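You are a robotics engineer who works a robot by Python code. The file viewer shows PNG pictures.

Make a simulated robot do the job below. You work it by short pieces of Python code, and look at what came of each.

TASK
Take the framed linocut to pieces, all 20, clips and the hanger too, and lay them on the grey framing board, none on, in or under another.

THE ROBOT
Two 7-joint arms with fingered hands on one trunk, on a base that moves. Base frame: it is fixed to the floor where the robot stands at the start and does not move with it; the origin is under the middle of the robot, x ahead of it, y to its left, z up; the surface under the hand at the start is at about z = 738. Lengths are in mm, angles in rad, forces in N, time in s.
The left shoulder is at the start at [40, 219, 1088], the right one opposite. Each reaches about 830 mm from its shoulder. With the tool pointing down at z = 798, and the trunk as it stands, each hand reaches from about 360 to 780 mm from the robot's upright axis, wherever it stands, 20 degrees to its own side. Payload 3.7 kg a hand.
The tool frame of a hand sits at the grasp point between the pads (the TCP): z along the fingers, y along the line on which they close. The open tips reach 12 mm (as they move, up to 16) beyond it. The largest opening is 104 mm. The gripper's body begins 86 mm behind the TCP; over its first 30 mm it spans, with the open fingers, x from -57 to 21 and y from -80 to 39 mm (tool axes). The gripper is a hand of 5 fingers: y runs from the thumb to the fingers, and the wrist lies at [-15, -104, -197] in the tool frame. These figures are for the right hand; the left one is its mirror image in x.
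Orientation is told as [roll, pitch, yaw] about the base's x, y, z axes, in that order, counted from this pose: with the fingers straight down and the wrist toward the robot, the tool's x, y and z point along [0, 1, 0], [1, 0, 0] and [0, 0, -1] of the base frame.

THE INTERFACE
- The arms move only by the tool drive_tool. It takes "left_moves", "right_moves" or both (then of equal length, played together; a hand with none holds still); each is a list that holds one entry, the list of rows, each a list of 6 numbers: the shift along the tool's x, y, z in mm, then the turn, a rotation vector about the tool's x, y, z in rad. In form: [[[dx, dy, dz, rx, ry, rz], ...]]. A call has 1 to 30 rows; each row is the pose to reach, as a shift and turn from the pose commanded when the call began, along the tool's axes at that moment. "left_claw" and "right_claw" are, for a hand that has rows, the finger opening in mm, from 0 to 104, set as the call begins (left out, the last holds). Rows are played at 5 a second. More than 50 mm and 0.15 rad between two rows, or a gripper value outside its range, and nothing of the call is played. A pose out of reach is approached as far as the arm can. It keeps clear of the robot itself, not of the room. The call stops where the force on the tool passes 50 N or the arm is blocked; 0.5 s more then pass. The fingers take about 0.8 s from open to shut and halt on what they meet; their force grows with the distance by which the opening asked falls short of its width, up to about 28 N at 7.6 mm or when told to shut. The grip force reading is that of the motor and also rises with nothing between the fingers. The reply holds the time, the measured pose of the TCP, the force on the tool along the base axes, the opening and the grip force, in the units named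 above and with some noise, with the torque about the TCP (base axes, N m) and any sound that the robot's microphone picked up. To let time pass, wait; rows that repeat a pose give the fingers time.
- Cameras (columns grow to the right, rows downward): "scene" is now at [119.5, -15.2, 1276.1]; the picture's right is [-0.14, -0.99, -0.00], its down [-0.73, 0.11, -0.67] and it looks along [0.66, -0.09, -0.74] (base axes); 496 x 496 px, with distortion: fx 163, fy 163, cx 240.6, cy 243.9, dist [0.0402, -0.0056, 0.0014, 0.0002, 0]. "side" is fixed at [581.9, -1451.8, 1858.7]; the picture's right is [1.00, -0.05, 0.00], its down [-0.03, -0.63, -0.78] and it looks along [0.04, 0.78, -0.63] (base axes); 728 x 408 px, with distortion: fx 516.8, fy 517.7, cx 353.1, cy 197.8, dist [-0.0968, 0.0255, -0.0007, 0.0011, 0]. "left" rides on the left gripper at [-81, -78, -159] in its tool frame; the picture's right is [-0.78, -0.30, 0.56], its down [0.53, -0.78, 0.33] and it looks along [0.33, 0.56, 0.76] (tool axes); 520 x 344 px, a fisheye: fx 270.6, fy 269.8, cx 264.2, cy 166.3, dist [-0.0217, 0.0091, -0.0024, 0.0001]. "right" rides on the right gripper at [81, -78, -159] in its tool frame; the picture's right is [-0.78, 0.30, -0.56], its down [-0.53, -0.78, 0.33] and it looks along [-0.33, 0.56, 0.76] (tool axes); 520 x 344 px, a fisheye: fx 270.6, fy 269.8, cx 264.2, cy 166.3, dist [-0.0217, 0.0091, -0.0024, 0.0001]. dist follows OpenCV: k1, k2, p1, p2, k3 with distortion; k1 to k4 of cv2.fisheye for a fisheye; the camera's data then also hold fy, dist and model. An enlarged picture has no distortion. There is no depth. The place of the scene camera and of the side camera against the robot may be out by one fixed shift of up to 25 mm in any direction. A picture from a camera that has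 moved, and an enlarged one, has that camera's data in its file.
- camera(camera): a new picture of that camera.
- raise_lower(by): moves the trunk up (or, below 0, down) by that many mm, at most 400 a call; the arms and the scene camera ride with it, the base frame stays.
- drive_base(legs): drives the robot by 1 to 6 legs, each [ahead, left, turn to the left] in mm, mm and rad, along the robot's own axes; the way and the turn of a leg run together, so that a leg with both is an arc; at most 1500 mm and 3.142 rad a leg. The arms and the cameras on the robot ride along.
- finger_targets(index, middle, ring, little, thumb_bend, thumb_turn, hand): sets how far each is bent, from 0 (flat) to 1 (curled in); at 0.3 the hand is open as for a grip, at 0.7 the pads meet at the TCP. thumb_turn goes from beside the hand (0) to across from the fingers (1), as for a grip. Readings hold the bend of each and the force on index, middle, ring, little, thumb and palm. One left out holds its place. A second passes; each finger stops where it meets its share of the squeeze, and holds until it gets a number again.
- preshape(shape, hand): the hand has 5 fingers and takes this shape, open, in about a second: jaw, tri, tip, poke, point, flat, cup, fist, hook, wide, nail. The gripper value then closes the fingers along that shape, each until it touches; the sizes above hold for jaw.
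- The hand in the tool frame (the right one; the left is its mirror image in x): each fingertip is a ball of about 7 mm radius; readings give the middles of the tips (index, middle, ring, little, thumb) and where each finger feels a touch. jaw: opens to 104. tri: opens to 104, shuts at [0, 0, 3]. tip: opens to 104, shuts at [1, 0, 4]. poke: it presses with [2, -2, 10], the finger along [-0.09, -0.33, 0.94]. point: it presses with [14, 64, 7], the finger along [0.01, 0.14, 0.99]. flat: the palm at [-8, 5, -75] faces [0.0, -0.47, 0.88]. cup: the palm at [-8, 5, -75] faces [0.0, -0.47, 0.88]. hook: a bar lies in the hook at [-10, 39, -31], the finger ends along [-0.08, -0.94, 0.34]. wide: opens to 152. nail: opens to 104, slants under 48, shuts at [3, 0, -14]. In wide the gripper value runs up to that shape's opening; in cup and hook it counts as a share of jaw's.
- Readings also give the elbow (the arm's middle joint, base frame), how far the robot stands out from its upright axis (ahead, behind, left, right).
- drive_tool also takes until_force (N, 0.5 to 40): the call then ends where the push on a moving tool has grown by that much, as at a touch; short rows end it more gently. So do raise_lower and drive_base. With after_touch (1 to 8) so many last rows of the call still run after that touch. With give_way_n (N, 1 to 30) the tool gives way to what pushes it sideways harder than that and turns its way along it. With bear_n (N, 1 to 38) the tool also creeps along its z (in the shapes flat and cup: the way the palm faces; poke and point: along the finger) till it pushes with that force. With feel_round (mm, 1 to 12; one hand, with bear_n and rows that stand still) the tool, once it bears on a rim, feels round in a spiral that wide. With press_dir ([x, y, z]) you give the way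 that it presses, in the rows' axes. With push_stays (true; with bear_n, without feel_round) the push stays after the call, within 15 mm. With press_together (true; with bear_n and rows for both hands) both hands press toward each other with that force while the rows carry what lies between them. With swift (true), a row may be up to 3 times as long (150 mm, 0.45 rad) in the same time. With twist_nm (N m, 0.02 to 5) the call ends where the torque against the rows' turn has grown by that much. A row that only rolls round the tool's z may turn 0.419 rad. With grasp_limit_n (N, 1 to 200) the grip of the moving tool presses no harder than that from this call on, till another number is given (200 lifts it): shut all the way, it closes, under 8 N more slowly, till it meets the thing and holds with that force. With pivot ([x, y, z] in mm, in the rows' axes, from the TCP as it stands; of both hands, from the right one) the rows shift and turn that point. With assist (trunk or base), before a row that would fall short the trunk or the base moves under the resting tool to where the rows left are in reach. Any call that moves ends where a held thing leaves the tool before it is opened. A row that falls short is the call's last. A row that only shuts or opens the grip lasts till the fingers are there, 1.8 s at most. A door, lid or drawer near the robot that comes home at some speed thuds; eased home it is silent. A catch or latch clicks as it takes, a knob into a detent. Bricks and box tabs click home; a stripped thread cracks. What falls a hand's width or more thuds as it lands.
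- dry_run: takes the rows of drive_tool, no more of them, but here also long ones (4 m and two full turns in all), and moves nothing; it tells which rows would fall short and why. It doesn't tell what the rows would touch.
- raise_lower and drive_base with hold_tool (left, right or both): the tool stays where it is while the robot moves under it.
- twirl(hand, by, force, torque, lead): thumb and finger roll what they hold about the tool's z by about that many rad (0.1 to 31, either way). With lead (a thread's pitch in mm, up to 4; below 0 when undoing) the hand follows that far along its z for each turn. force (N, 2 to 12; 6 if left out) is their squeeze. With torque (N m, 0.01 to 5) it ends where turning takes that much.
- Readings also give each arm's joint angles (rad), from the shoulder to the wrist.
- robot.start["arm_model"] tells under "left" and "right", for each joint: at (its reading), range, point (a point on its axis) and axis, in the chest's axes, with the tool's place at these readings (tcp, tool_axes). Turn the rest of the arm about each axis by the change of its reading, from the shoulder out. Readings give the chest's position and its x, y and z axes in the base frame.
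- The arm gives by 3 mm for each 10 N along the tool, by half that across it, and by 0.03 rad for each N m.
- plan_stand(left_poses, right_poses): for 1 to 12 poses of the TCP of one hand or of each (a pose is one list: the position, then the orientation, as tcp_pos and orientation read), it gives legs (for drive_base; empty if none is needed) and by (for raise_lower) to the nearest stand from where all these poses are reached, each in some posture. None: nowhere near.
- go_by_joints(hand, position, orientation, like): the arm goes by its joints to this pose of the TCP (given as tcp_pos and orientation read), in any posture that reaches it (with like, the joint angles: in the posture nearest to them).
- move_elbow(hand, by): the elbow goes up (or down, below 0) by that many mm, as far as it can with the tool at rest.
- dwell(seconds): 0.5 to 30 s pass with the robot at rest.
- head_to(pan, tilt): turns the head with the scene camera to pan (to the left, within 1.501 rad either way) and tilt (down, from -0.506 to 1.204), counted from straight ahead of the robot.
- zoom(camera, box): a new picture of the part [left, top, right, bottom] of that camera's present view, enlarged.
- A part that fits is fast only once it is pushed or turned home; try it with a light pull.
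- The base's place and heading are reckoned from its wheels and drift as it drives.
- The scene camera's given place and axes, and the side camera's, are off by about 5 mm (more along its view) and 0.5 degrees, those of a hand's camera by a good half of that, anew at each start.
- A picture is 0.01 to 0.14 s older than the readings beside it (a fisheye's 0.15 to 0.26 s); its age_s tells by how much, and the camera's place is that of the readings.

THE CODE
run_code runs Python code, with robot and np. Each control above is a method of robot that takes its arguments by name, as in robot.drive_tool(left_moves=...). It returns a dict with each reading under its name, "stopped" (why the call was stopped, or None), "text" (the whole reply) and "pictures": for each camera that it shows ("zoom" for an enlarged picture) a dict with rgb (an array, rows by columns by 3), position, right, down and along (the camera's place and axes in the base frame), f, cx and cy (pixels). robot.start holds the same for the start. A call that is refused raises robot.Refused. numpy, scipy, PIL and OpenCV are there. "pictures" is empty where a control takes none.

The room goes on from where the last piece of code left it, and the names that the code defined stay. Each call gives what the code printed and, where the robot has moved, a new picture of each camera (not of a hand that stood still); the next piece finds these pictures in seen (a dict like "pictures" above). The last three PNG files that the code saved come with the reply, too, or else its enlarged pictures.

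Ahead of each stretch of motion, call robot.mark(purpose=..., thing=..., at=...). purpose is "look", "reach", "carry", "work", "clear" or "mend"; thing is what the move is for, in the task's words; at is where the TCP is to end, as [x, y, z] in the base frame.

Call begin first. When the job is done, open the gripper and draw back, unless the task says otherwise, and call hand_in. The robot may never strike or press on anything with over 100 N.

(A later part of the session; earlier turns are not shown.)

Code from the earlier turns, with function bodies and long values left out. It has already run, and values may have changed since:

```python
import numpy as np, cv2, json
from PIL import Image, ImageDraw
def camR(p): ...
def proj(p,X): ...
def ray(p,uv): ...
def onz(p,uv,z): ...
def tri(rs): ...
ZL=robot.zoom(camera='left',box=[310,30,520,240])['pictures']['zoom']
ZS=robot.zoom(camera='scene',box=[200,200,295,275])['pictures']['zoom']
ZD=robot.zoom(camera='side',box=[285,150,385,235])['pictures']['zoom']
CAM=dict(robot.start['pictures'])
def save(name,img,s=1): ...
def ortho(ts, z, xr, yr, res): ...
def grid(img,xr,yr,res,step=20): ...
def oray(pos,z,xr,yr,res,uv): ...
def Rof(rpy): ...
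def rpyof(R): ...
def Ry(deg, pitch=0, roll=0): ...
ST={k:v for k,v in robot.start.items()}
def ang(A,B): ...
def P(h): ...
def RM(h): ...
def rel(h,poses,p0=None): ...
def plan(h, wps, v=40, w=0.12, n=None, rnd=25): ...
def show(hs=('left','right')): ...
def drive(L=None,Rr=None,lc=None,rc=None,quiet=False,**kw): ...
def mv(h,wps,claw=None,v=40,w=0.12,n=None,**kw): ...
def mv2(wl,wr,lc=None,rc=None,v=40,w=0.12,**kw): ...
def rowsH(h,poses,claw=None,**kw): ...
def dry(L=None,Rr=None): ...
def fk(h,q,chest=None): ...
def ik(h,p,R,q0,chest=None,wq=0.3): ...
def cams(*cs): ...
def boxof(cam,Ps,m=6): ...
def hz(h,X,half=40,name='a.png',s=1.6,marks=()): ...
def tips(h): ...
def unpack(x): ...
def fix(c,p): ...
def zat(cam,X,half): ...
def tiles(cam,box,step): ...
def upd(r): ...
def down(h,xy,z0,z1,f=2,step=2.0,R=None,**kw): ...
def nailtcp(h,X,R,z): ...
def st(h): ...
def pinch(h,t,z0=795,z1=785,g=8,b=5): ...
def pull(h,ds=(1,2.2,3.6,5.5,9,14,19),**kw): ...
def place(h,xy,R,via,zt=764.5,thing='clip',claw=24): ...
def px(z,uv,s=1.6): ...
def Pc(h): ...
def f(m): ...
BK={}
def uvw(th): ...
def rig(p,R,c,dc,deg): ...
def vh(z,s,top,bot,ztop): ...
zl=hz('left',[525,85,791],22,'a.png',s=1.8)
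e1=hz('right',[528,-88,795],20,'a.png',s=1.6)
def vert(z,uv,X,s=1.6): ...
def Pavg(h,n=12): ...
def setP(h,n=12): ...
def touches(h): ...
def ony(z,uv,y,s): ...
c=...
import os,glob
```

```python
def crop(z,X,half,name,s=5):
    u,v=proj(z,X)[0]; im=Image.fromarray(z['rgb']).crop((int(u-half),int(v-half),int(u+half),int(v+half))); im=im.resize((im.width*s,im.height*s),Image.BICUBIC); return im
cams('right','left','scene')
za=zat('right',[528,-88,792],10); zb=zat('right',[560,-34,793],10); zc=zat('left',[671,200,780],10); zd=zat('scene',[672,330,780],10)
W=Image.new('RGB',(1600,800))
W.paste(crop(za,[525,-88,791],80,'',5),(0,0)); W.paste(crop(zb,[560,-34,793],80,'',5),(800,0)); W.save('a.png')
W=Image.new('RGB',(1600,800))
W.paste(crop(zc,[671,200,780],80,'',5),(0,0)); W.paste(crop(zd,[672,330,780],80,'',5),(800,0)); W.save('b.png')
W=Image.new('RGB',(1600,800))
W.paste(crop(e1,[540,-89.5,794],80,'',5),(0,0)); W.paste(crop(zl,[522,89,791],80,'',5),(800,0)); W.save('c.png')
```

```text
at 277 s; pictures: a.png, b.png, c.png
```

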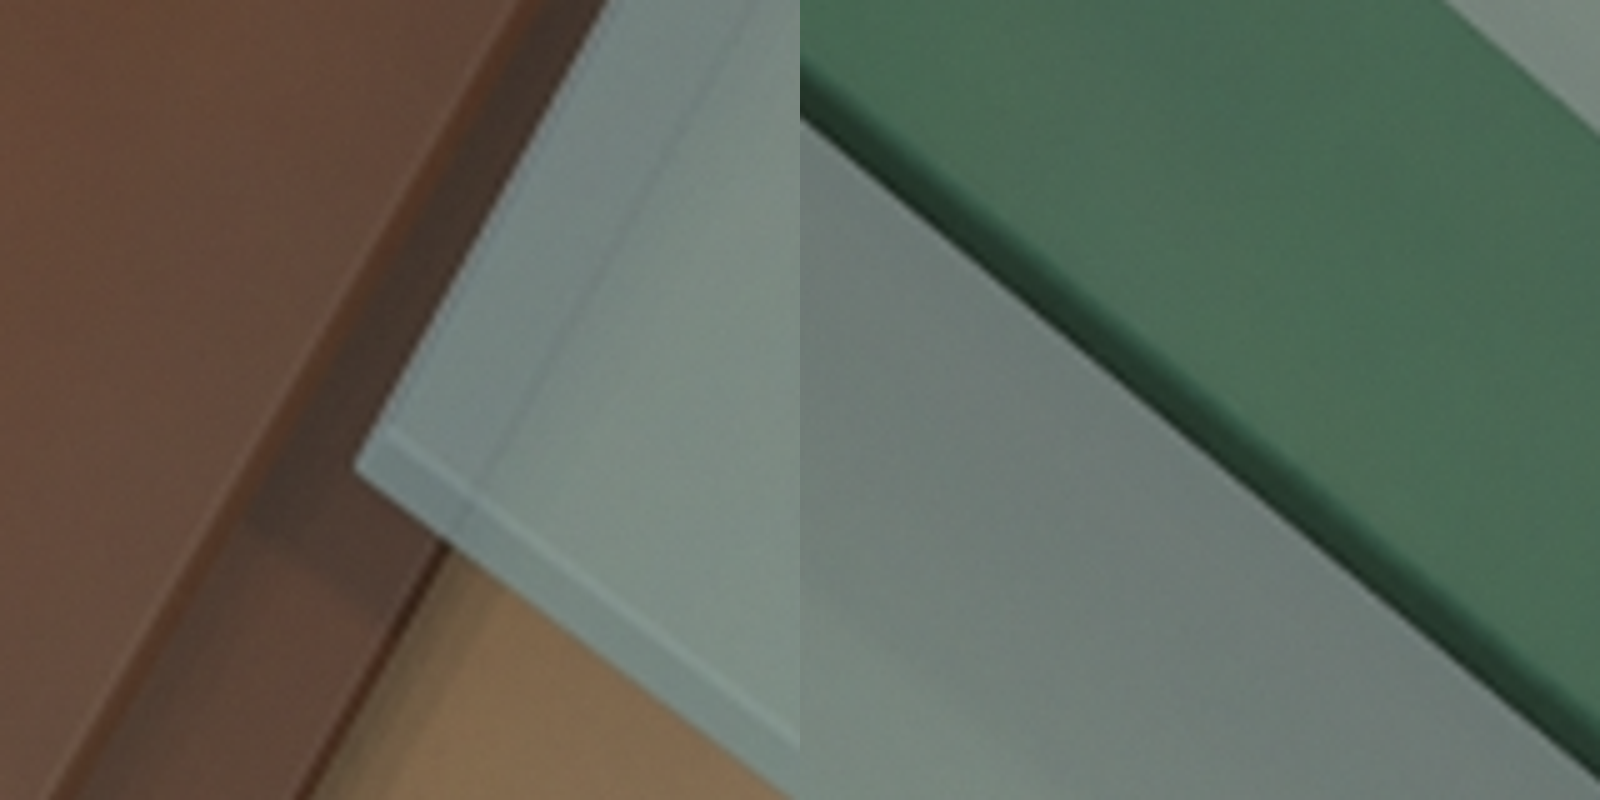

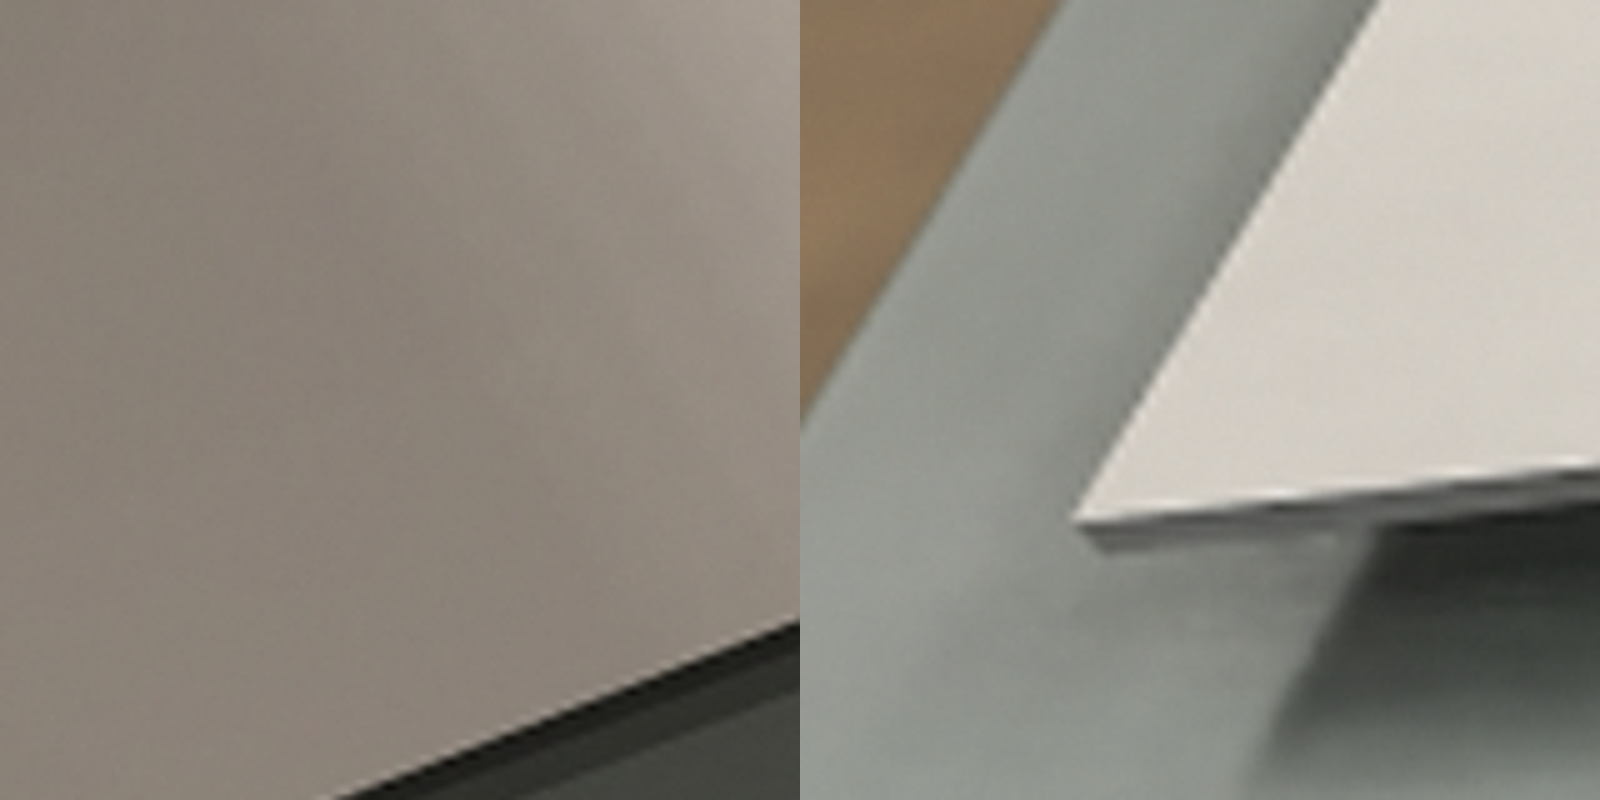

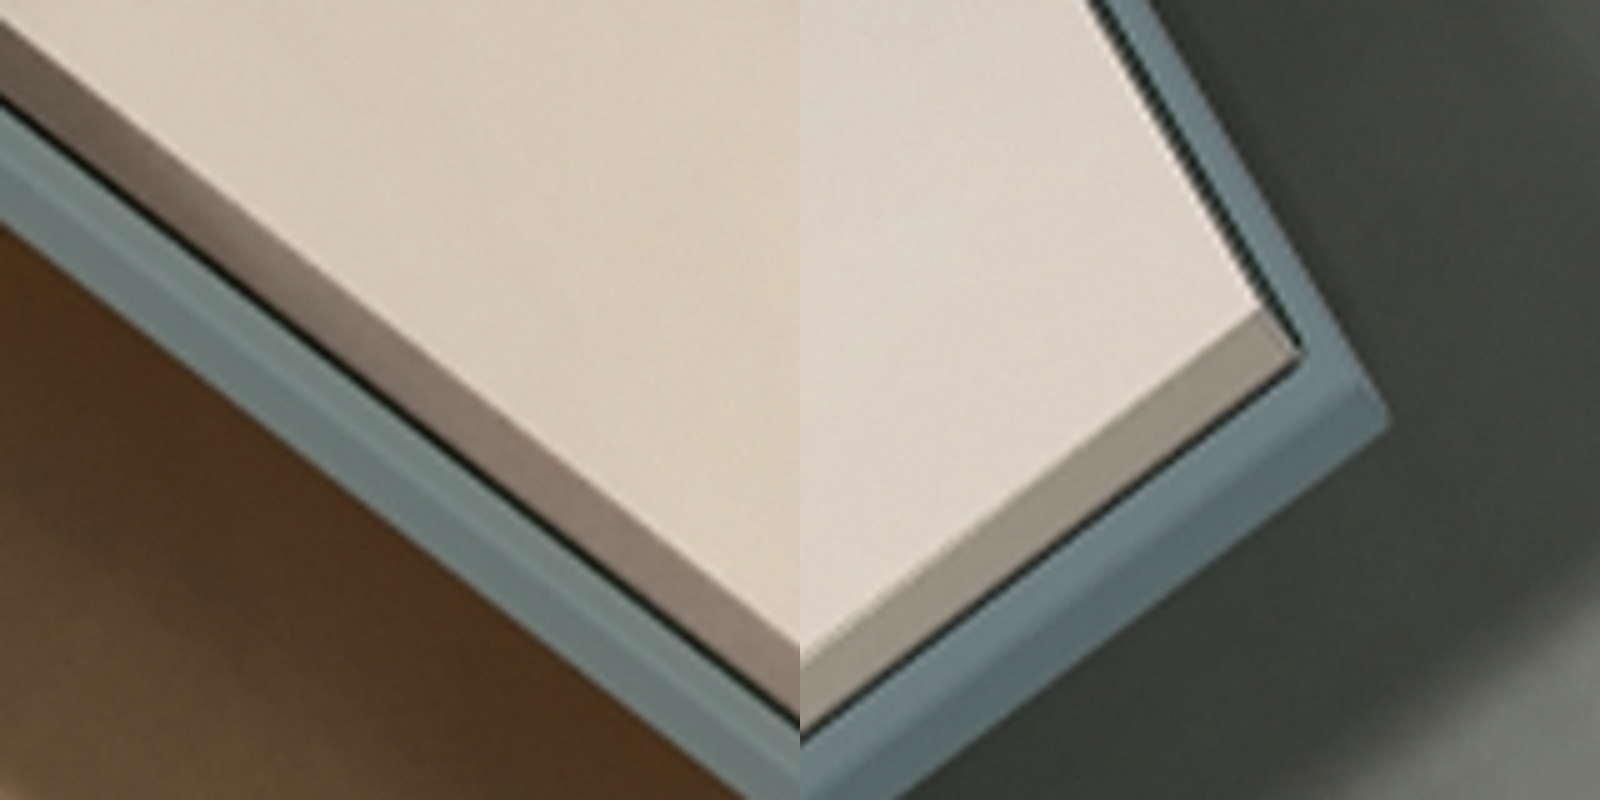

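```python
h1=hz('left',[797,190,780],35,'a.png',s=1.6)
h2=hz('scene',[797,190,780],40,'b.png',s=1.6)
h3=hz('right',[797,190,780],45,'c.png',s=1.6)
```

```text
at 277 s; pictures: a.png, b.png, c.png
```

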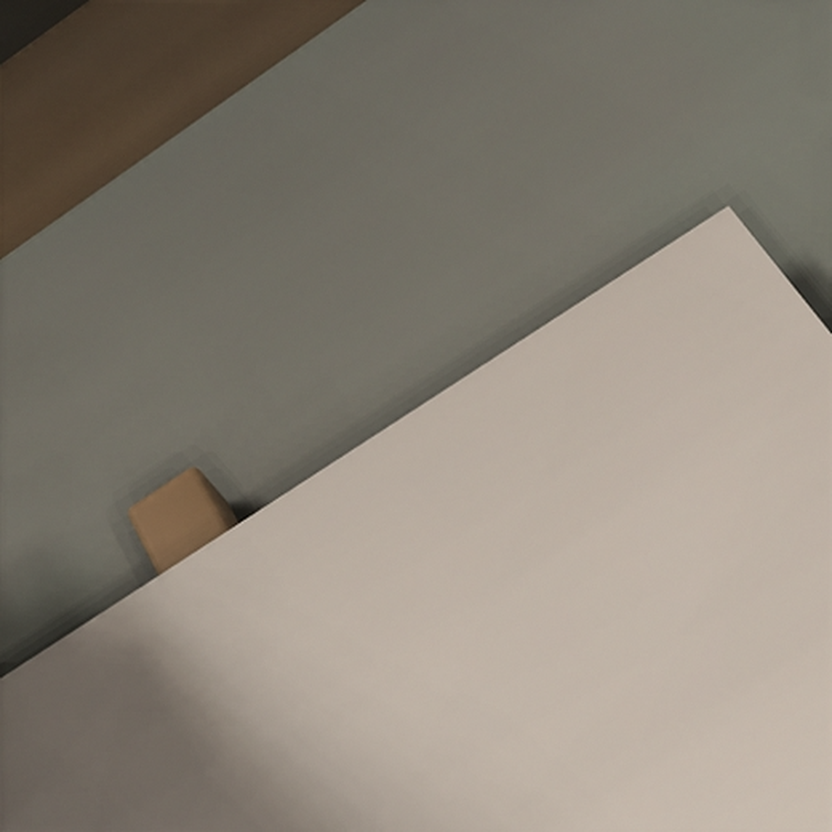

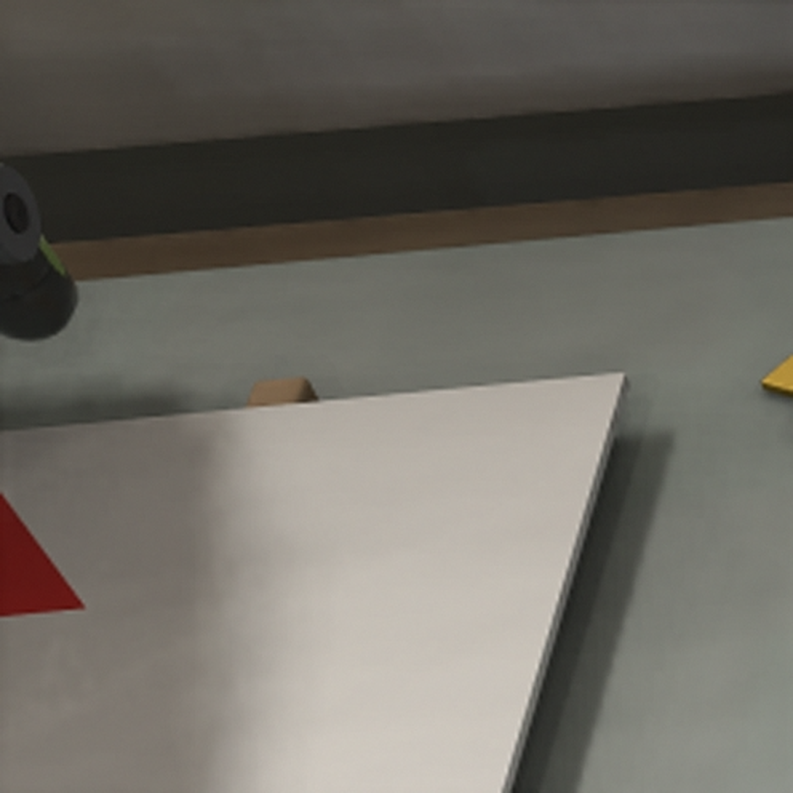

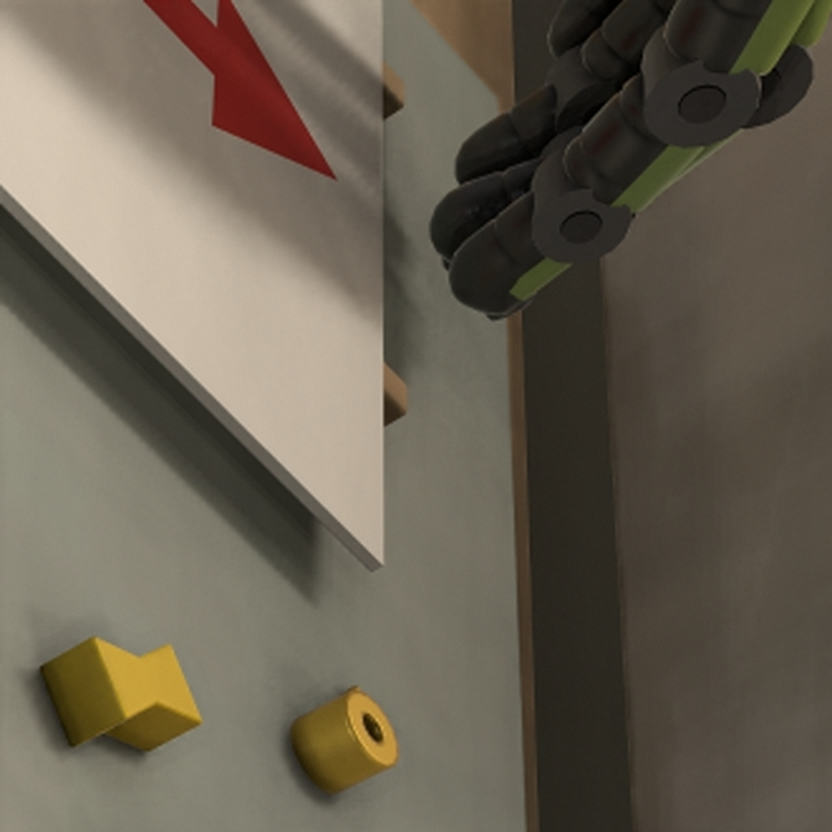

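```python
print('corner',tri([ray(h1,px(h1,(729,206))),ray(h2,px(h2,(625,373))),ray(h3,px(h3,(384,566)))]))
print('bearer R',tri([ray(h1,px(h1,(194,467))),ray(h2,px(h2,(307,378))),ray(h3,px(h3,(407,404)))]))
print('bearer L',tri([ray(h1,px(h1,(130,509))),ray(h2,px(h2,(253,382))),ray(h3,px(h3,(408,389)))]))
for a,b in (((729,206),(625,373)),((194,467),(307,378)),((130,509),(253,382))): print(tri([ray(h1,px(h1,a)),ray(h2,px(h2,b))]))
print(BK)
```

```text
corner (array([796.72, 156.51, 780.64]), [1.6858837521247114, 0.4831152507399487, 1.3884952790601195])
bearer R (array([804.72, 207.29, 778.9 ]), [1.8641492999511766, 0.5389786583218478, 1.745657912275519])
bearer L (array([806.34, 215.32, 777.55]), [1.4035750971507008, 0.40026438157821326, 1.1610985095851607])
(array([797.24, 156.41, 781.11]), [1.0242107927529374, 1.0242107927530582])
(array([808.13, 208.03, 776.71]), [0.6766294061625493, 0.6766294061624579])
(array([807.24, 215.39, 777.47]), [0.8402988682260424, 0.8402988682259065])
{'NL': array([695.03, -53.17, 789.86]), 'FL': array([811.  ,  -2.96, 776.9 ]), 'FR': array([ 880.25, -166.46,  770.39]), 'NR': array([ 764.23, -216.32,  782.2 ]), 'pin': array([817.07, -97.26, 783.65]), 'clip3': array([ 800.36, -211.87,  779.55]), 'clip2': array([ 722.61, -227.36,  779.32])}
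at 277 s; pictures: none, as the robot has not moved
```

```python
robot.mark(purpose='mend',thing='print',at=[762,246,774])
RN=Ry(1.0,roll=-4.0,pitch=-1.3)
ST['left_tcp_pos']=((Pc('left')+P('left'))/2).tolist()
r=rowsH('left',[([743,248,789],None),([738.5,246,787],RN),([738,245.5,781],RN),([738,245.5,775.5],RN),([739.5,245.5,774],RN)]+[([x_,245.5+(x_-740)*0.02,774],RN) for x_ in (743,748,753,758,761.5,762.5)],claw=141)
print(tips('left').round(1))
robot.mark(purpose='clear',thing='print',at=[735,246,815])
p=P('left')
r=mv('left',[(p+[-2,0,8],None),(p+[-6,0,26],None),(p+[-28,0,42],None)],v=20)
f3=hz('scene',[740,230,780],130,'b.png',s=1.8)
r1=hz('right',[590,-201,798],45,'a.png',s=1.6,marks=[tips('right')[0],tips('right')[4],[590.5,-217.5,798],[589.7,-185.5,798]])
```

```text
t 279.9 stopped None ["left joints allow a turn about the tool's z of: [0.698, -1.396]"]
  left p [762.8 245.  774.6] rpy° [-4.  -0.7  0.2] F [-0.4, 0.1, 0.0] open 141.5 grip 0.1 ff [0.0, 0.0, 0.1, 0.0, 0.3, 0.1]
[[840.  239.9 785.4]
 [840.4 256.6 783.2]
 [840.7 273.9 785.7]
 [835.6 291.  804.5]
 [683.3 245.6 783.7]]
t 281.1 stopped None ["left joints allow a turn about the tool's z of: [1.047, -1.745]"]
  left p [735.1 245.4 816.7] rpy° [-3.9 -0.9  0.2] F [-0.5, -0.7, 0.3] open 141.5 grip 0.1 ff [0.0, 0.1, 0.0, 0.1, 0.0, 0.0]
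at 281 s; pictures: scene, left, side, b.png, a.png
```

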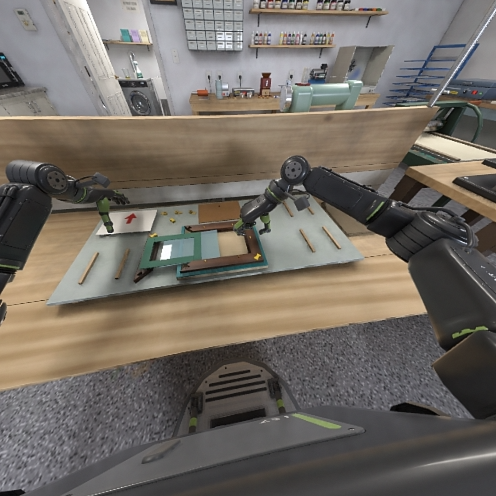

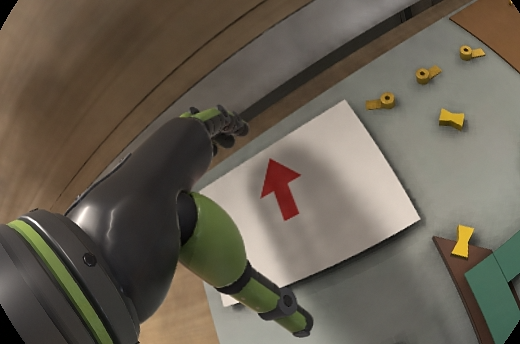

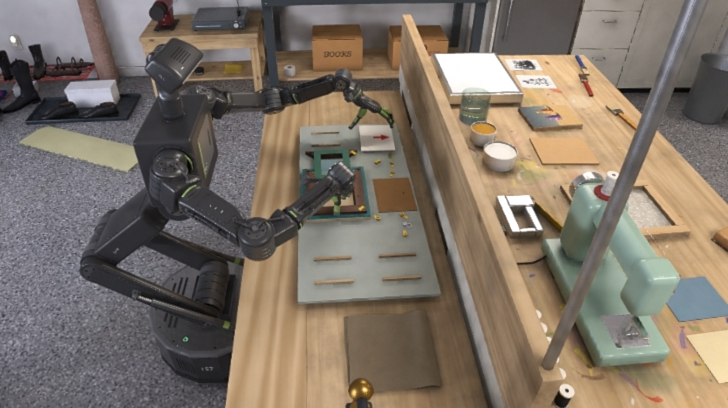

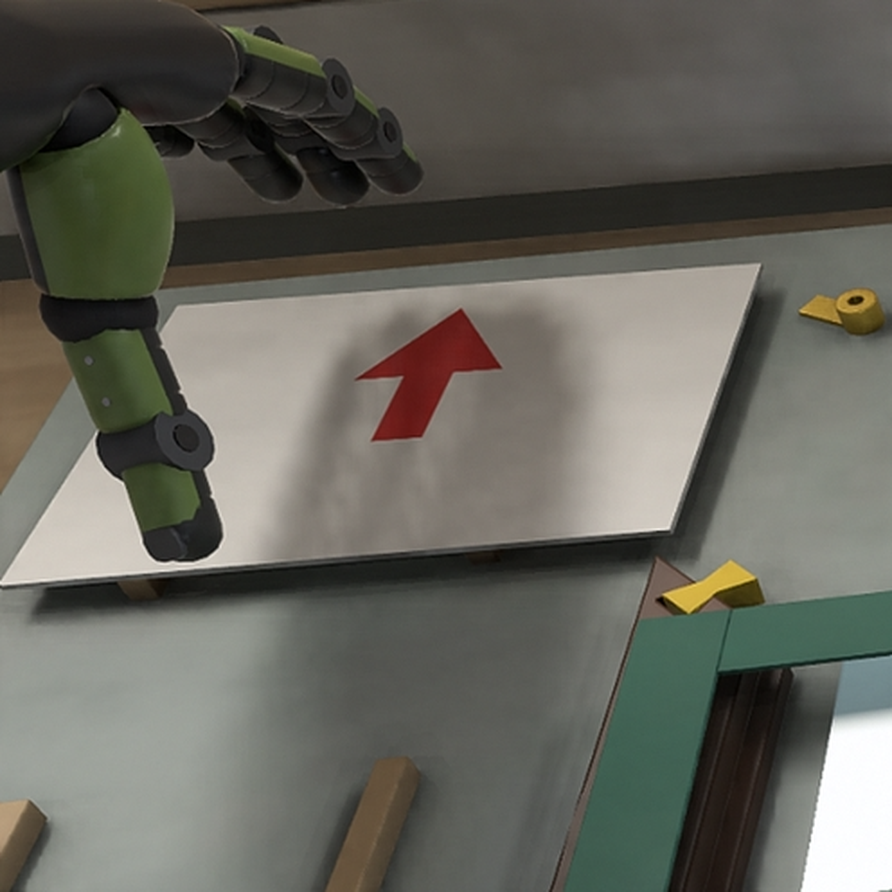

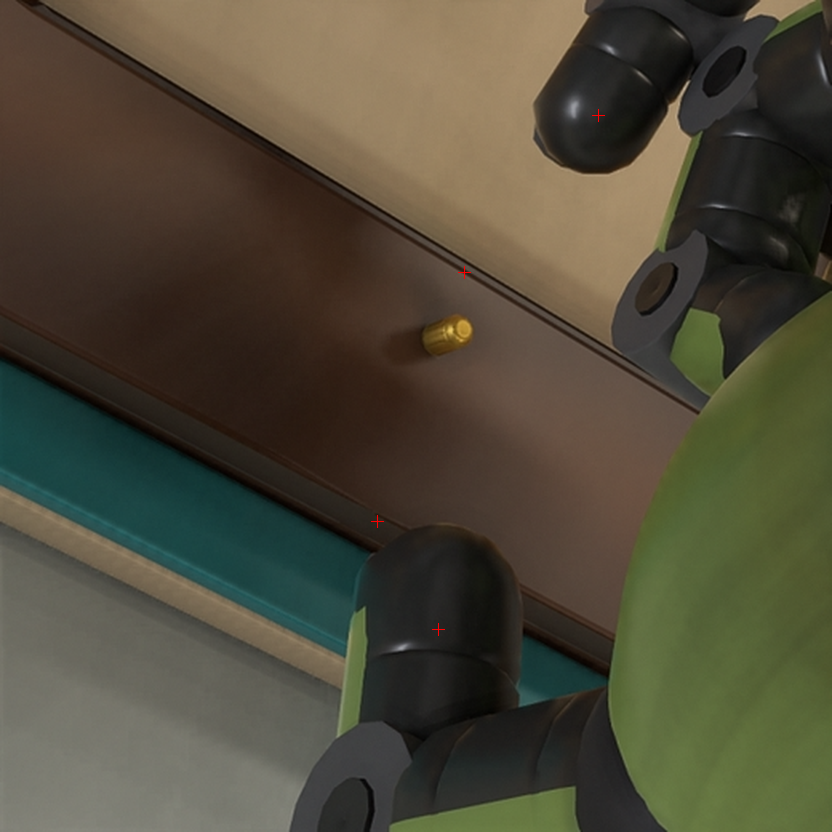

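```python
print(onz(r1,px(r1,(437,340)),798))
robot.mark(purpose='reach',thing='right frame rail',at=[591,-201,783.5])
ST['right_tcp_pos']=((Pc('right')+P('right'))/2).tolist()
r=mv('right',[([591,-201,791],None)],v=9,n=3,quiet=True)
r=down('right',[591,-201],788,783.3,f=2,step=2.4); 
p=P('right')
r=rowsH('right',[([591,-201,p[2]],None)]*3,claw=15,grasp_limit_n=15); touches('right')
robot.mark(purpose='work',thing='right frame rail',at=[591,-201,797])
p=P('right')
r=rowsH('right',[(p+[0,0,d],None) for d in (1.2,2.8,4.6,6.6,9,11.5,13.5,13.5)]); st('right'); touches('right')
f3=hz('scene',[590,-130,790],130,'b.png',s=1.8)
cams('right'); Image.fromarray(CAM['right']['rgb']).resize((1040,688),Image.LANCZOS).save('a.png')
f4=hz('side',[590,-180,790],110,'c.png',s=1.4)
```

```text
[ 589.45 -194.97  798.  ]
t 282.9 stopped None ["right joints allow a turn about the tool's z of: [3.665, -2.094]"]
  right p [ 592.6 -200.6  785.3] rpy° [ 0.2 -0.2 91.3] F [-0.2, -0.6, -0.1] open 43.8 grip 0.0 ff [0.1, 0.0, 0.0, 0.0, 0.0, 0.0]
t 284.0 stopped None ["right joints allow a turn about the tool's z of: [3.665, -2.094]"]
  right p [ 590.2 -200.5  784.5] rpy° [ 0.3 -0.2 91. ] F [2.3, 0.0, 1.7] open 27.1 grip 14.9 ff [10.5, 0.0, 0.1, 0.0, 10.2, 0.1]
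    0 off [ 2.7 -4.8 -4. ] at [ 590.1 -185.9  794.2] N 10.5
    4 off [ 3.3  6.7 -5.7] at [ 591.9 -217.3  793. ] N 10.2
t 285.7 stopped None ["right joints allow a turn about the tool's z of: [3.665, -2.094]"]
  right p [ 589.1 -200.8  798.8] rpy° [ 0.2 -0.3 91.2] F [1.2, 0.0, -1.0] open 24.6 grip 15.1 ff [13.7, 0.0, 0.0, 0.1, 12.5, 0.0]
  tips [2.6, 19.5, -12.8] [2.1, -22.1, -14.0] z [811.73 812.68] touch [[0.5, 15.2, -8.0], None, None, None, [-1.2, -16.9, -8.5]] mean None
    0 off [ 2.2 -4.2 -4.8] at [ 588.3 -185.7  806.9] N 13.7
    4 off [ 3.2  5.3 -5.5] at [ 590.7 -217.7  807.2] N 12.5
at 286 s; pictures: scene, right, side, b.png, a.png, c.png
```

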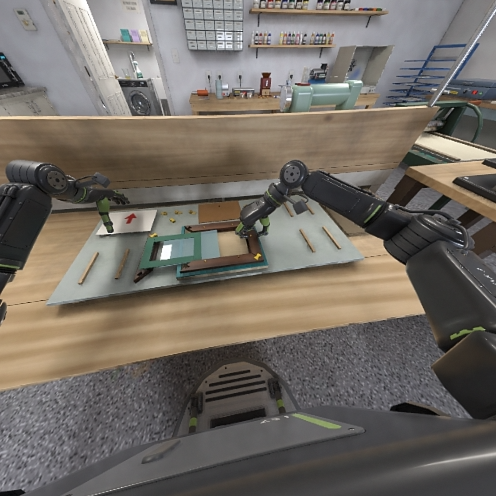

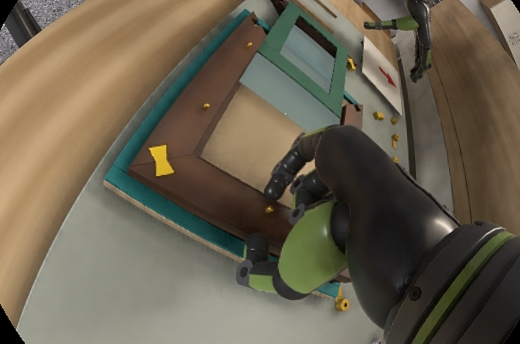

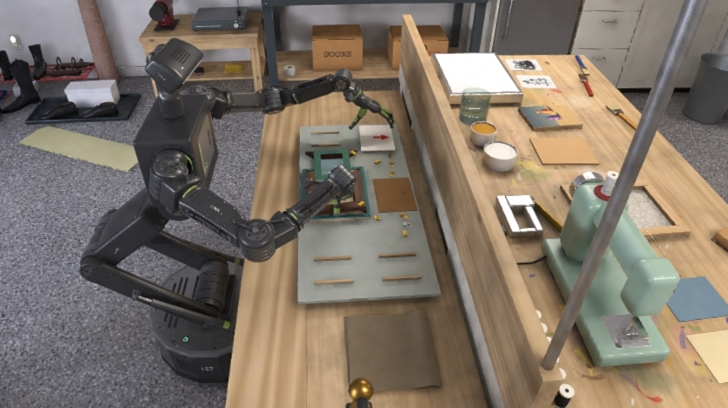

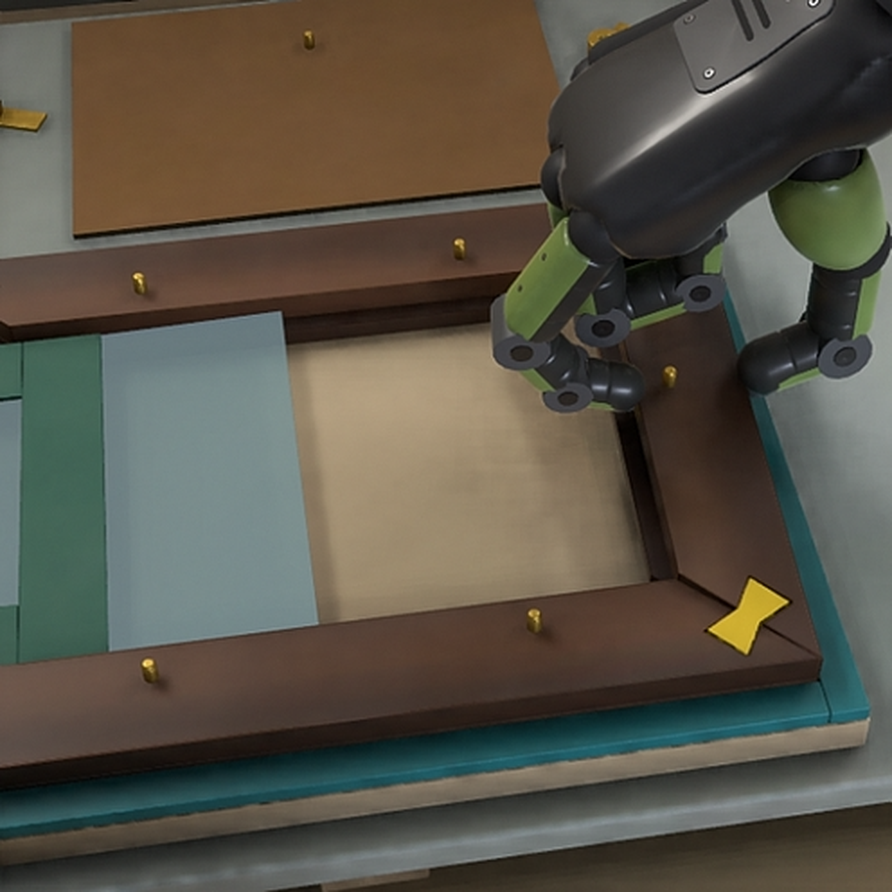

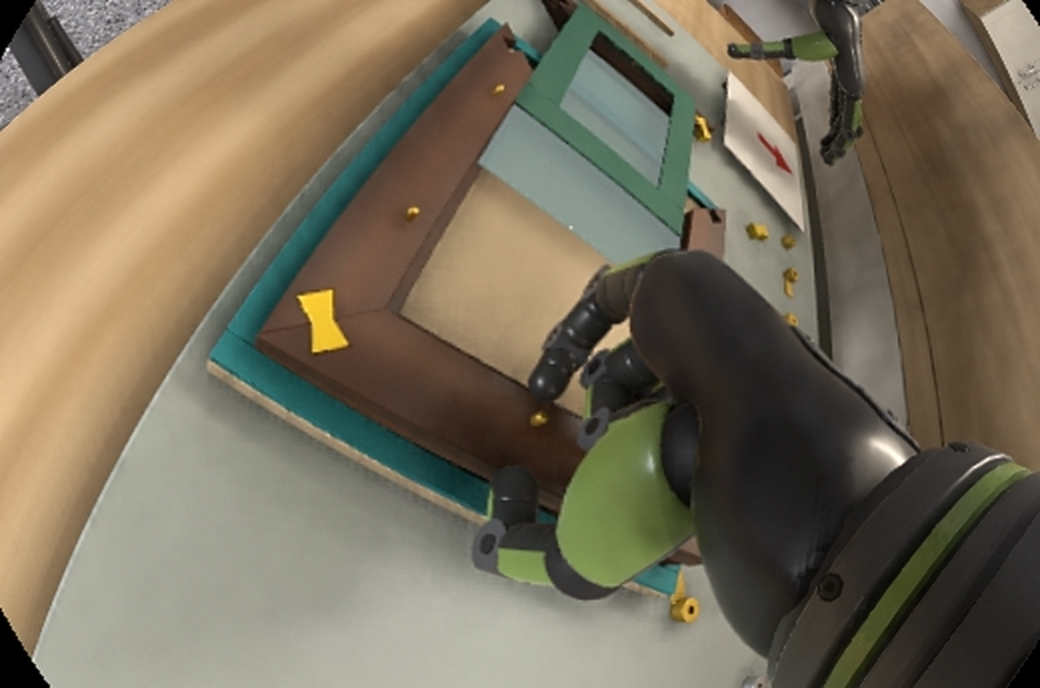

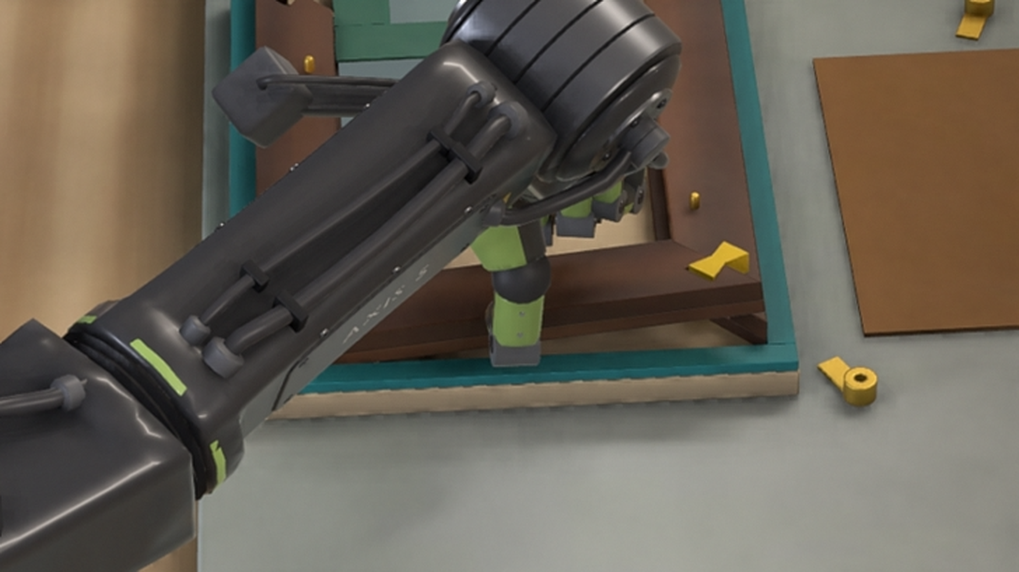

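```python
g0=hz('right',[508,-203,798],28,'a.png',s=1.6,marks=[[494,-220,798],[525,-187,798]])
g1=hz('scene',[508,-203,795],40,'b.png',s=1.6,marks=[[494,-220,798],[525,-187,798]])
g2=hz('side',[670,-200,805],35,'c.png',s=1.4)
print(ST['right_ft_force'],ST['right_ft_torque'])
```

```text
[1.2, 0.0, -1.0] [0.01, -0.01, 0.01]
at 286 s; pictures: a.png, b.png, c.png
```

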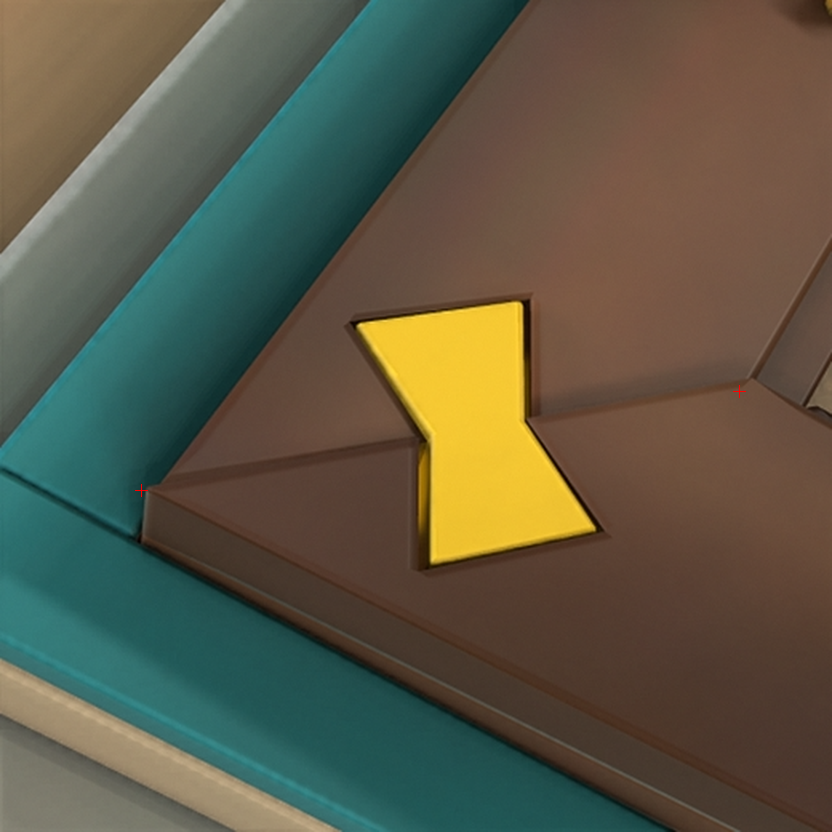

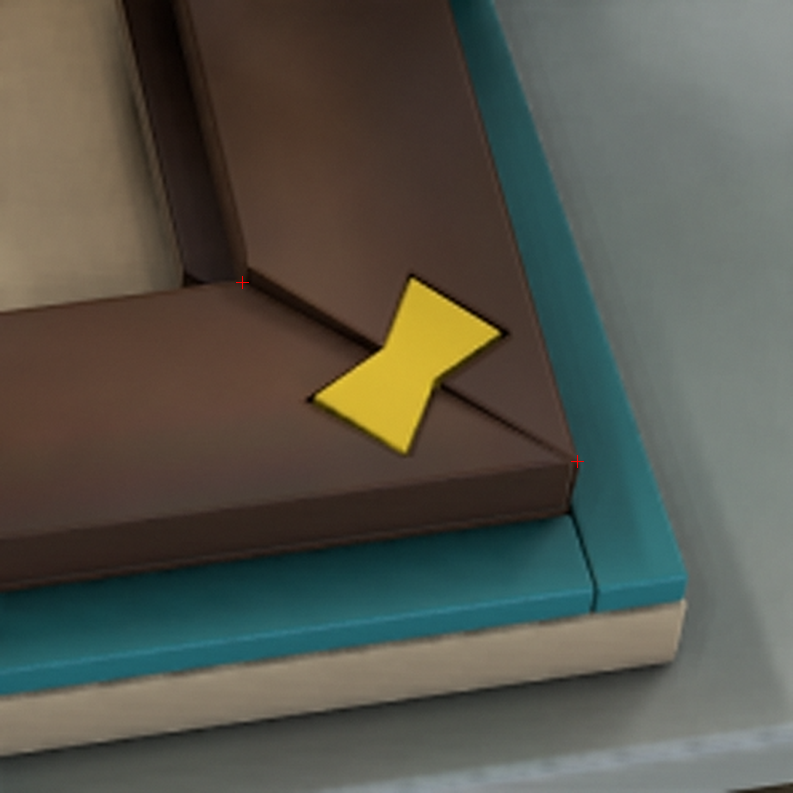

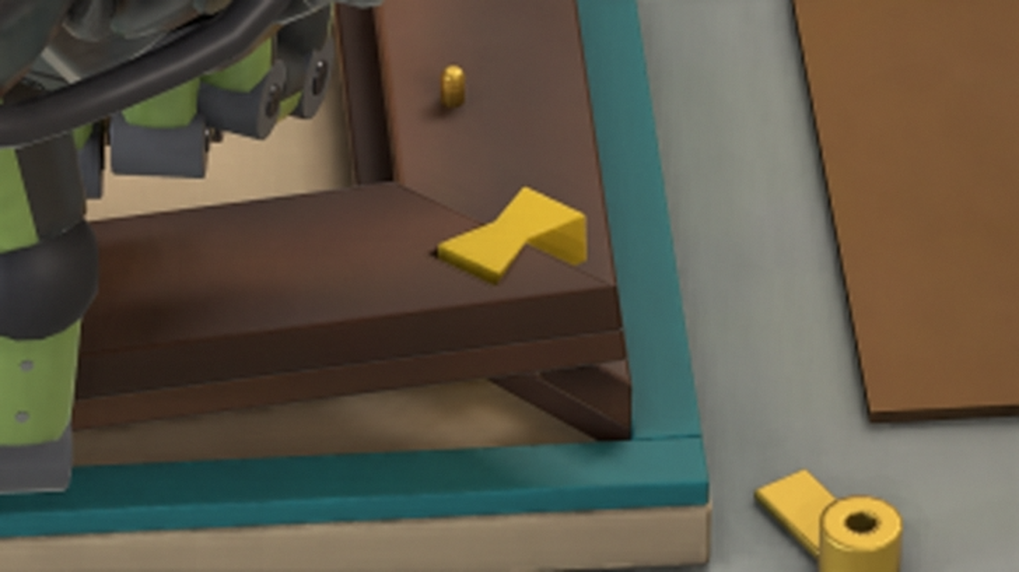

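```python
robot.mark(purpose='mend',thing='right frame rail',at=[592,-201,797])
ST['right_tcp_pos']=((Pc('right')+P('right'))/2).tolist()
p=P('right')
seq=[(0.3,-1.5,1),(0.7,-3.5,2.4),(1.1,-5.5,3.9),(1.4,-7.5,5.5),(1.5,-8,7),(1.5,-7,8.5),(1.5,-5,9.5),(1.5,-5,9.5)]
r=rowsH('right',[(p+[dx,0,dz],Ry(91.3,roll=ro)) for dx,dz,ro in seq],claw=10,grasp_limit_n=24); st('right'); touches('right'); print(ST['right_ft_torque'])
g1=hz('scene',[560,-190,795],90,'b.png',s=1.6,marks=[[494,-220,798],[525,-187,798]])
g2=hz('side',[620,-200,800],90,'c.png',s=1.4)
g0=hz('right',[508,-203,800],35,'a.png',s=1.6,marks=[[494,-220,798],[525,-187,798]])
```

```text
t 287.4 stopped None ["right joints allow a turn about the tool's z of: [4.014, -1.047]"]
  right p [ 591.2 -201.3  793. ] rpy° [ 9.8 -0.4 91. ] F [-1.1, 1.5, -0.6] open 23.1 grip 24.1 ff [22.9, 0.0, 0.1, 0.0, 20.8, 0.0]
  tips [4.9, 19.5, -12.9] [2.7, -22.9, -13.3] z [806.68 806.4 ] touch [[3.4, 15.1, -6.1], None, None, None, [0.6, -17.4, -7.2]] mean None
    0 off [ 0.4 -4.3 -7. ] at [ 588.6 -186.3  799.7] N 22.9
    4 off [ 0.9  5.6 -6.3] at [ 592.2 -218.7  800.1] N 20.8
[0.0, -0.03, -0.06]
at 287 s; pictures: scene, right, side, b.png, c.png, a.png
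```

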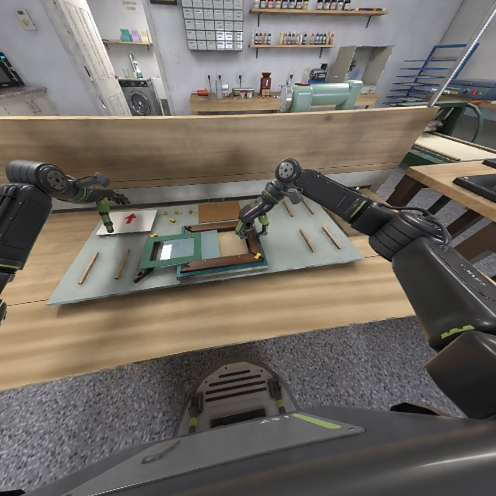

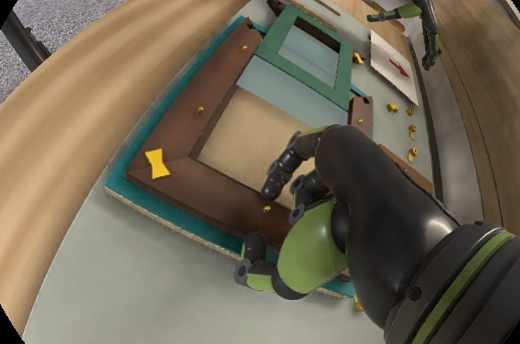

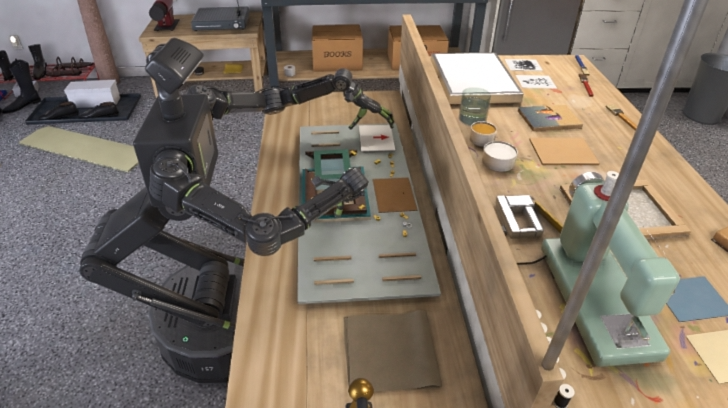

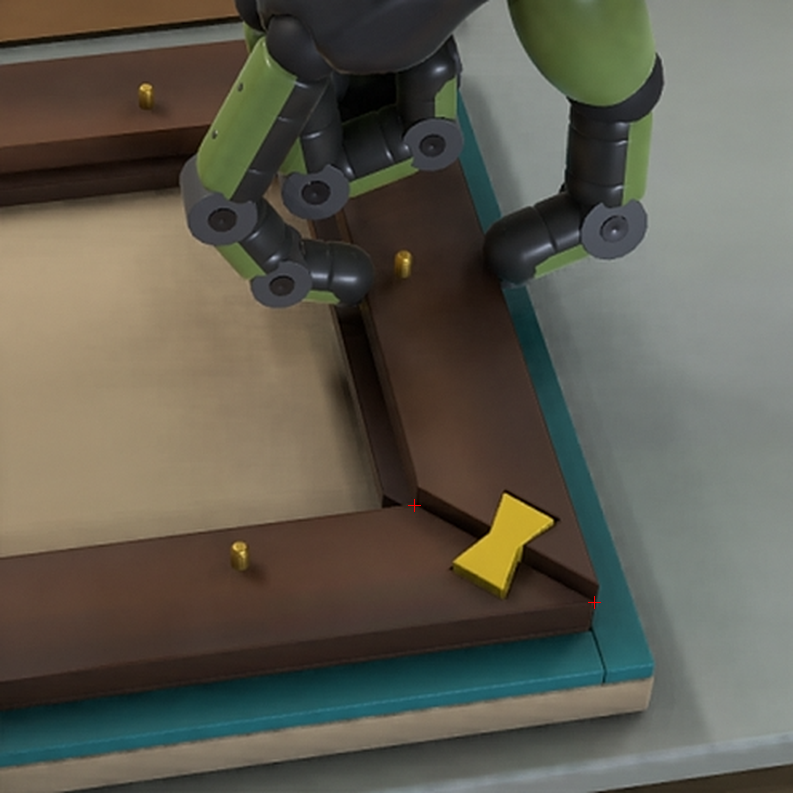

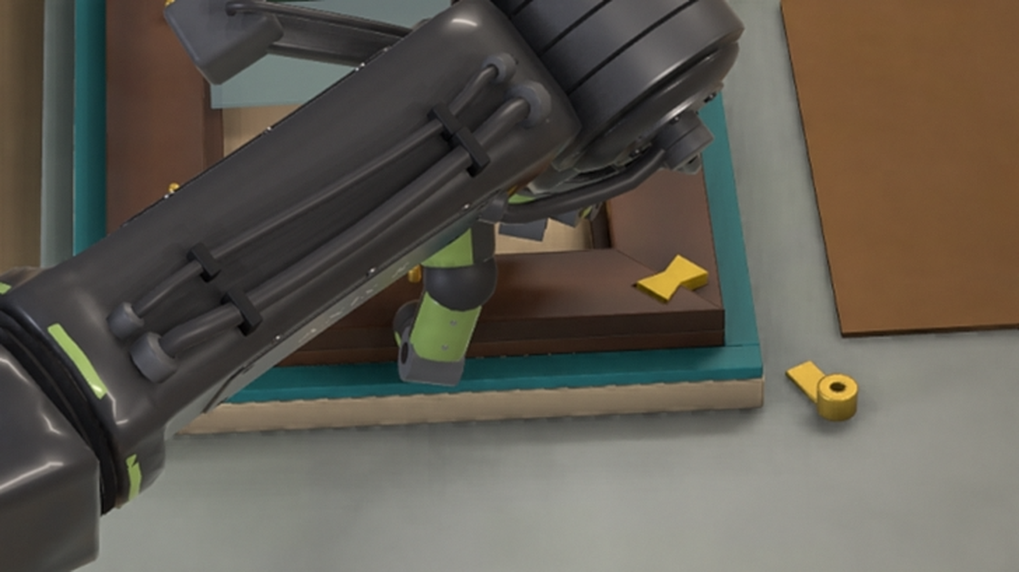

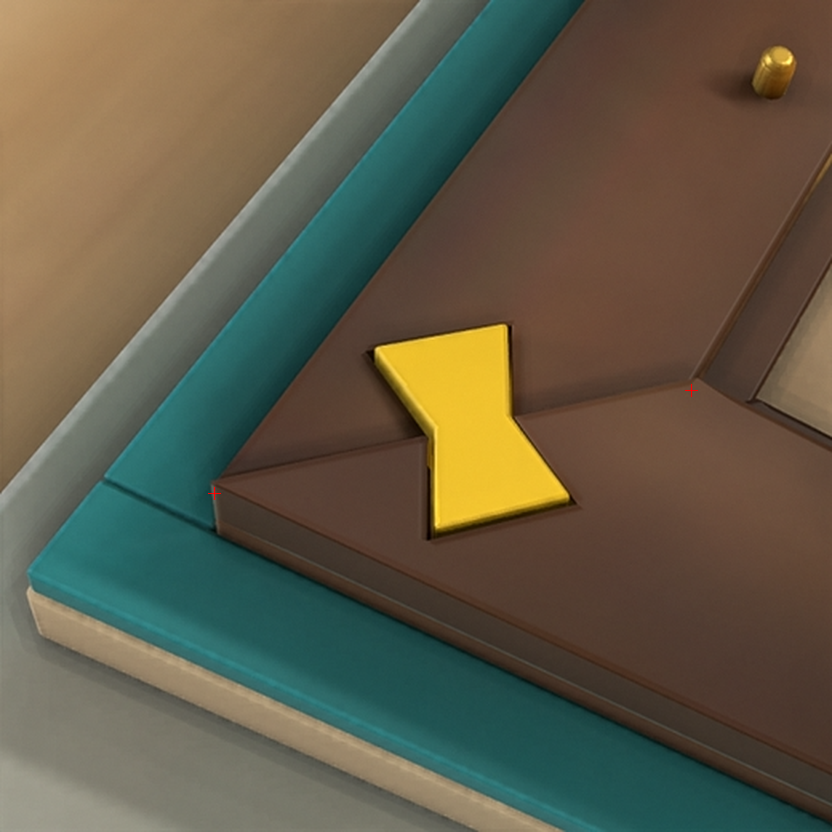

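```python
robot.mark(purpose='work',thing='right frame rail',at=[591,-201,804])
p=P('right')
seq=[(1.2,10.3),(2.8,11),(4.8,11.5),(7.2,11.5),(9.5,11.5),(11,11.5),(11,11.5)]
r=rowsH('right',[(p+[-0.5,0.3,dz],Ry(91.3,roll=ro)) for dz,ro in seq]); st('right'); touches('right'); print(ST['right_ft_torque'])
g1=hz('scene',[560,-190,795],90,'b.png',s=1.6,marks=[[494,-220,798],[525,-187,798]])
g2=hz('side',[620,-200,800],90,'c.png',s=1.4)
```

```text
t 289.1 stopped None ["right joints allow a turn about the tool's z of: [3.84, -0.873]"]
  right p [ 590.7 -199.4  805.2] rpy° [11.9 -0.2 91.3] F [-0.2, -0.2, 0.1] open 22.9 grip 24.0 ff [22.2, 0.0, 0.0, 0.0, 22.4, 0.0]
  tips [4.9, 19.5, -12.9] [2.7, -22.9, -13.3] z [818.91 818.68] touch [[2.5, 13.8, -6.9], None, None, None, [0.0, -16.6, -7.2]] mean None
    0 off [ 1.2 -5.6 -6.4] at [ 589.4 -185.7  812.5] N 22.2
    4 off [ 1.2  6.4 -6.5] at [ 592.5 -216.   812.2] N 22.4
[-0.04, 0.0, 0.0]
at 289 s; pictures: scene, right, side, b.png, c.png
```

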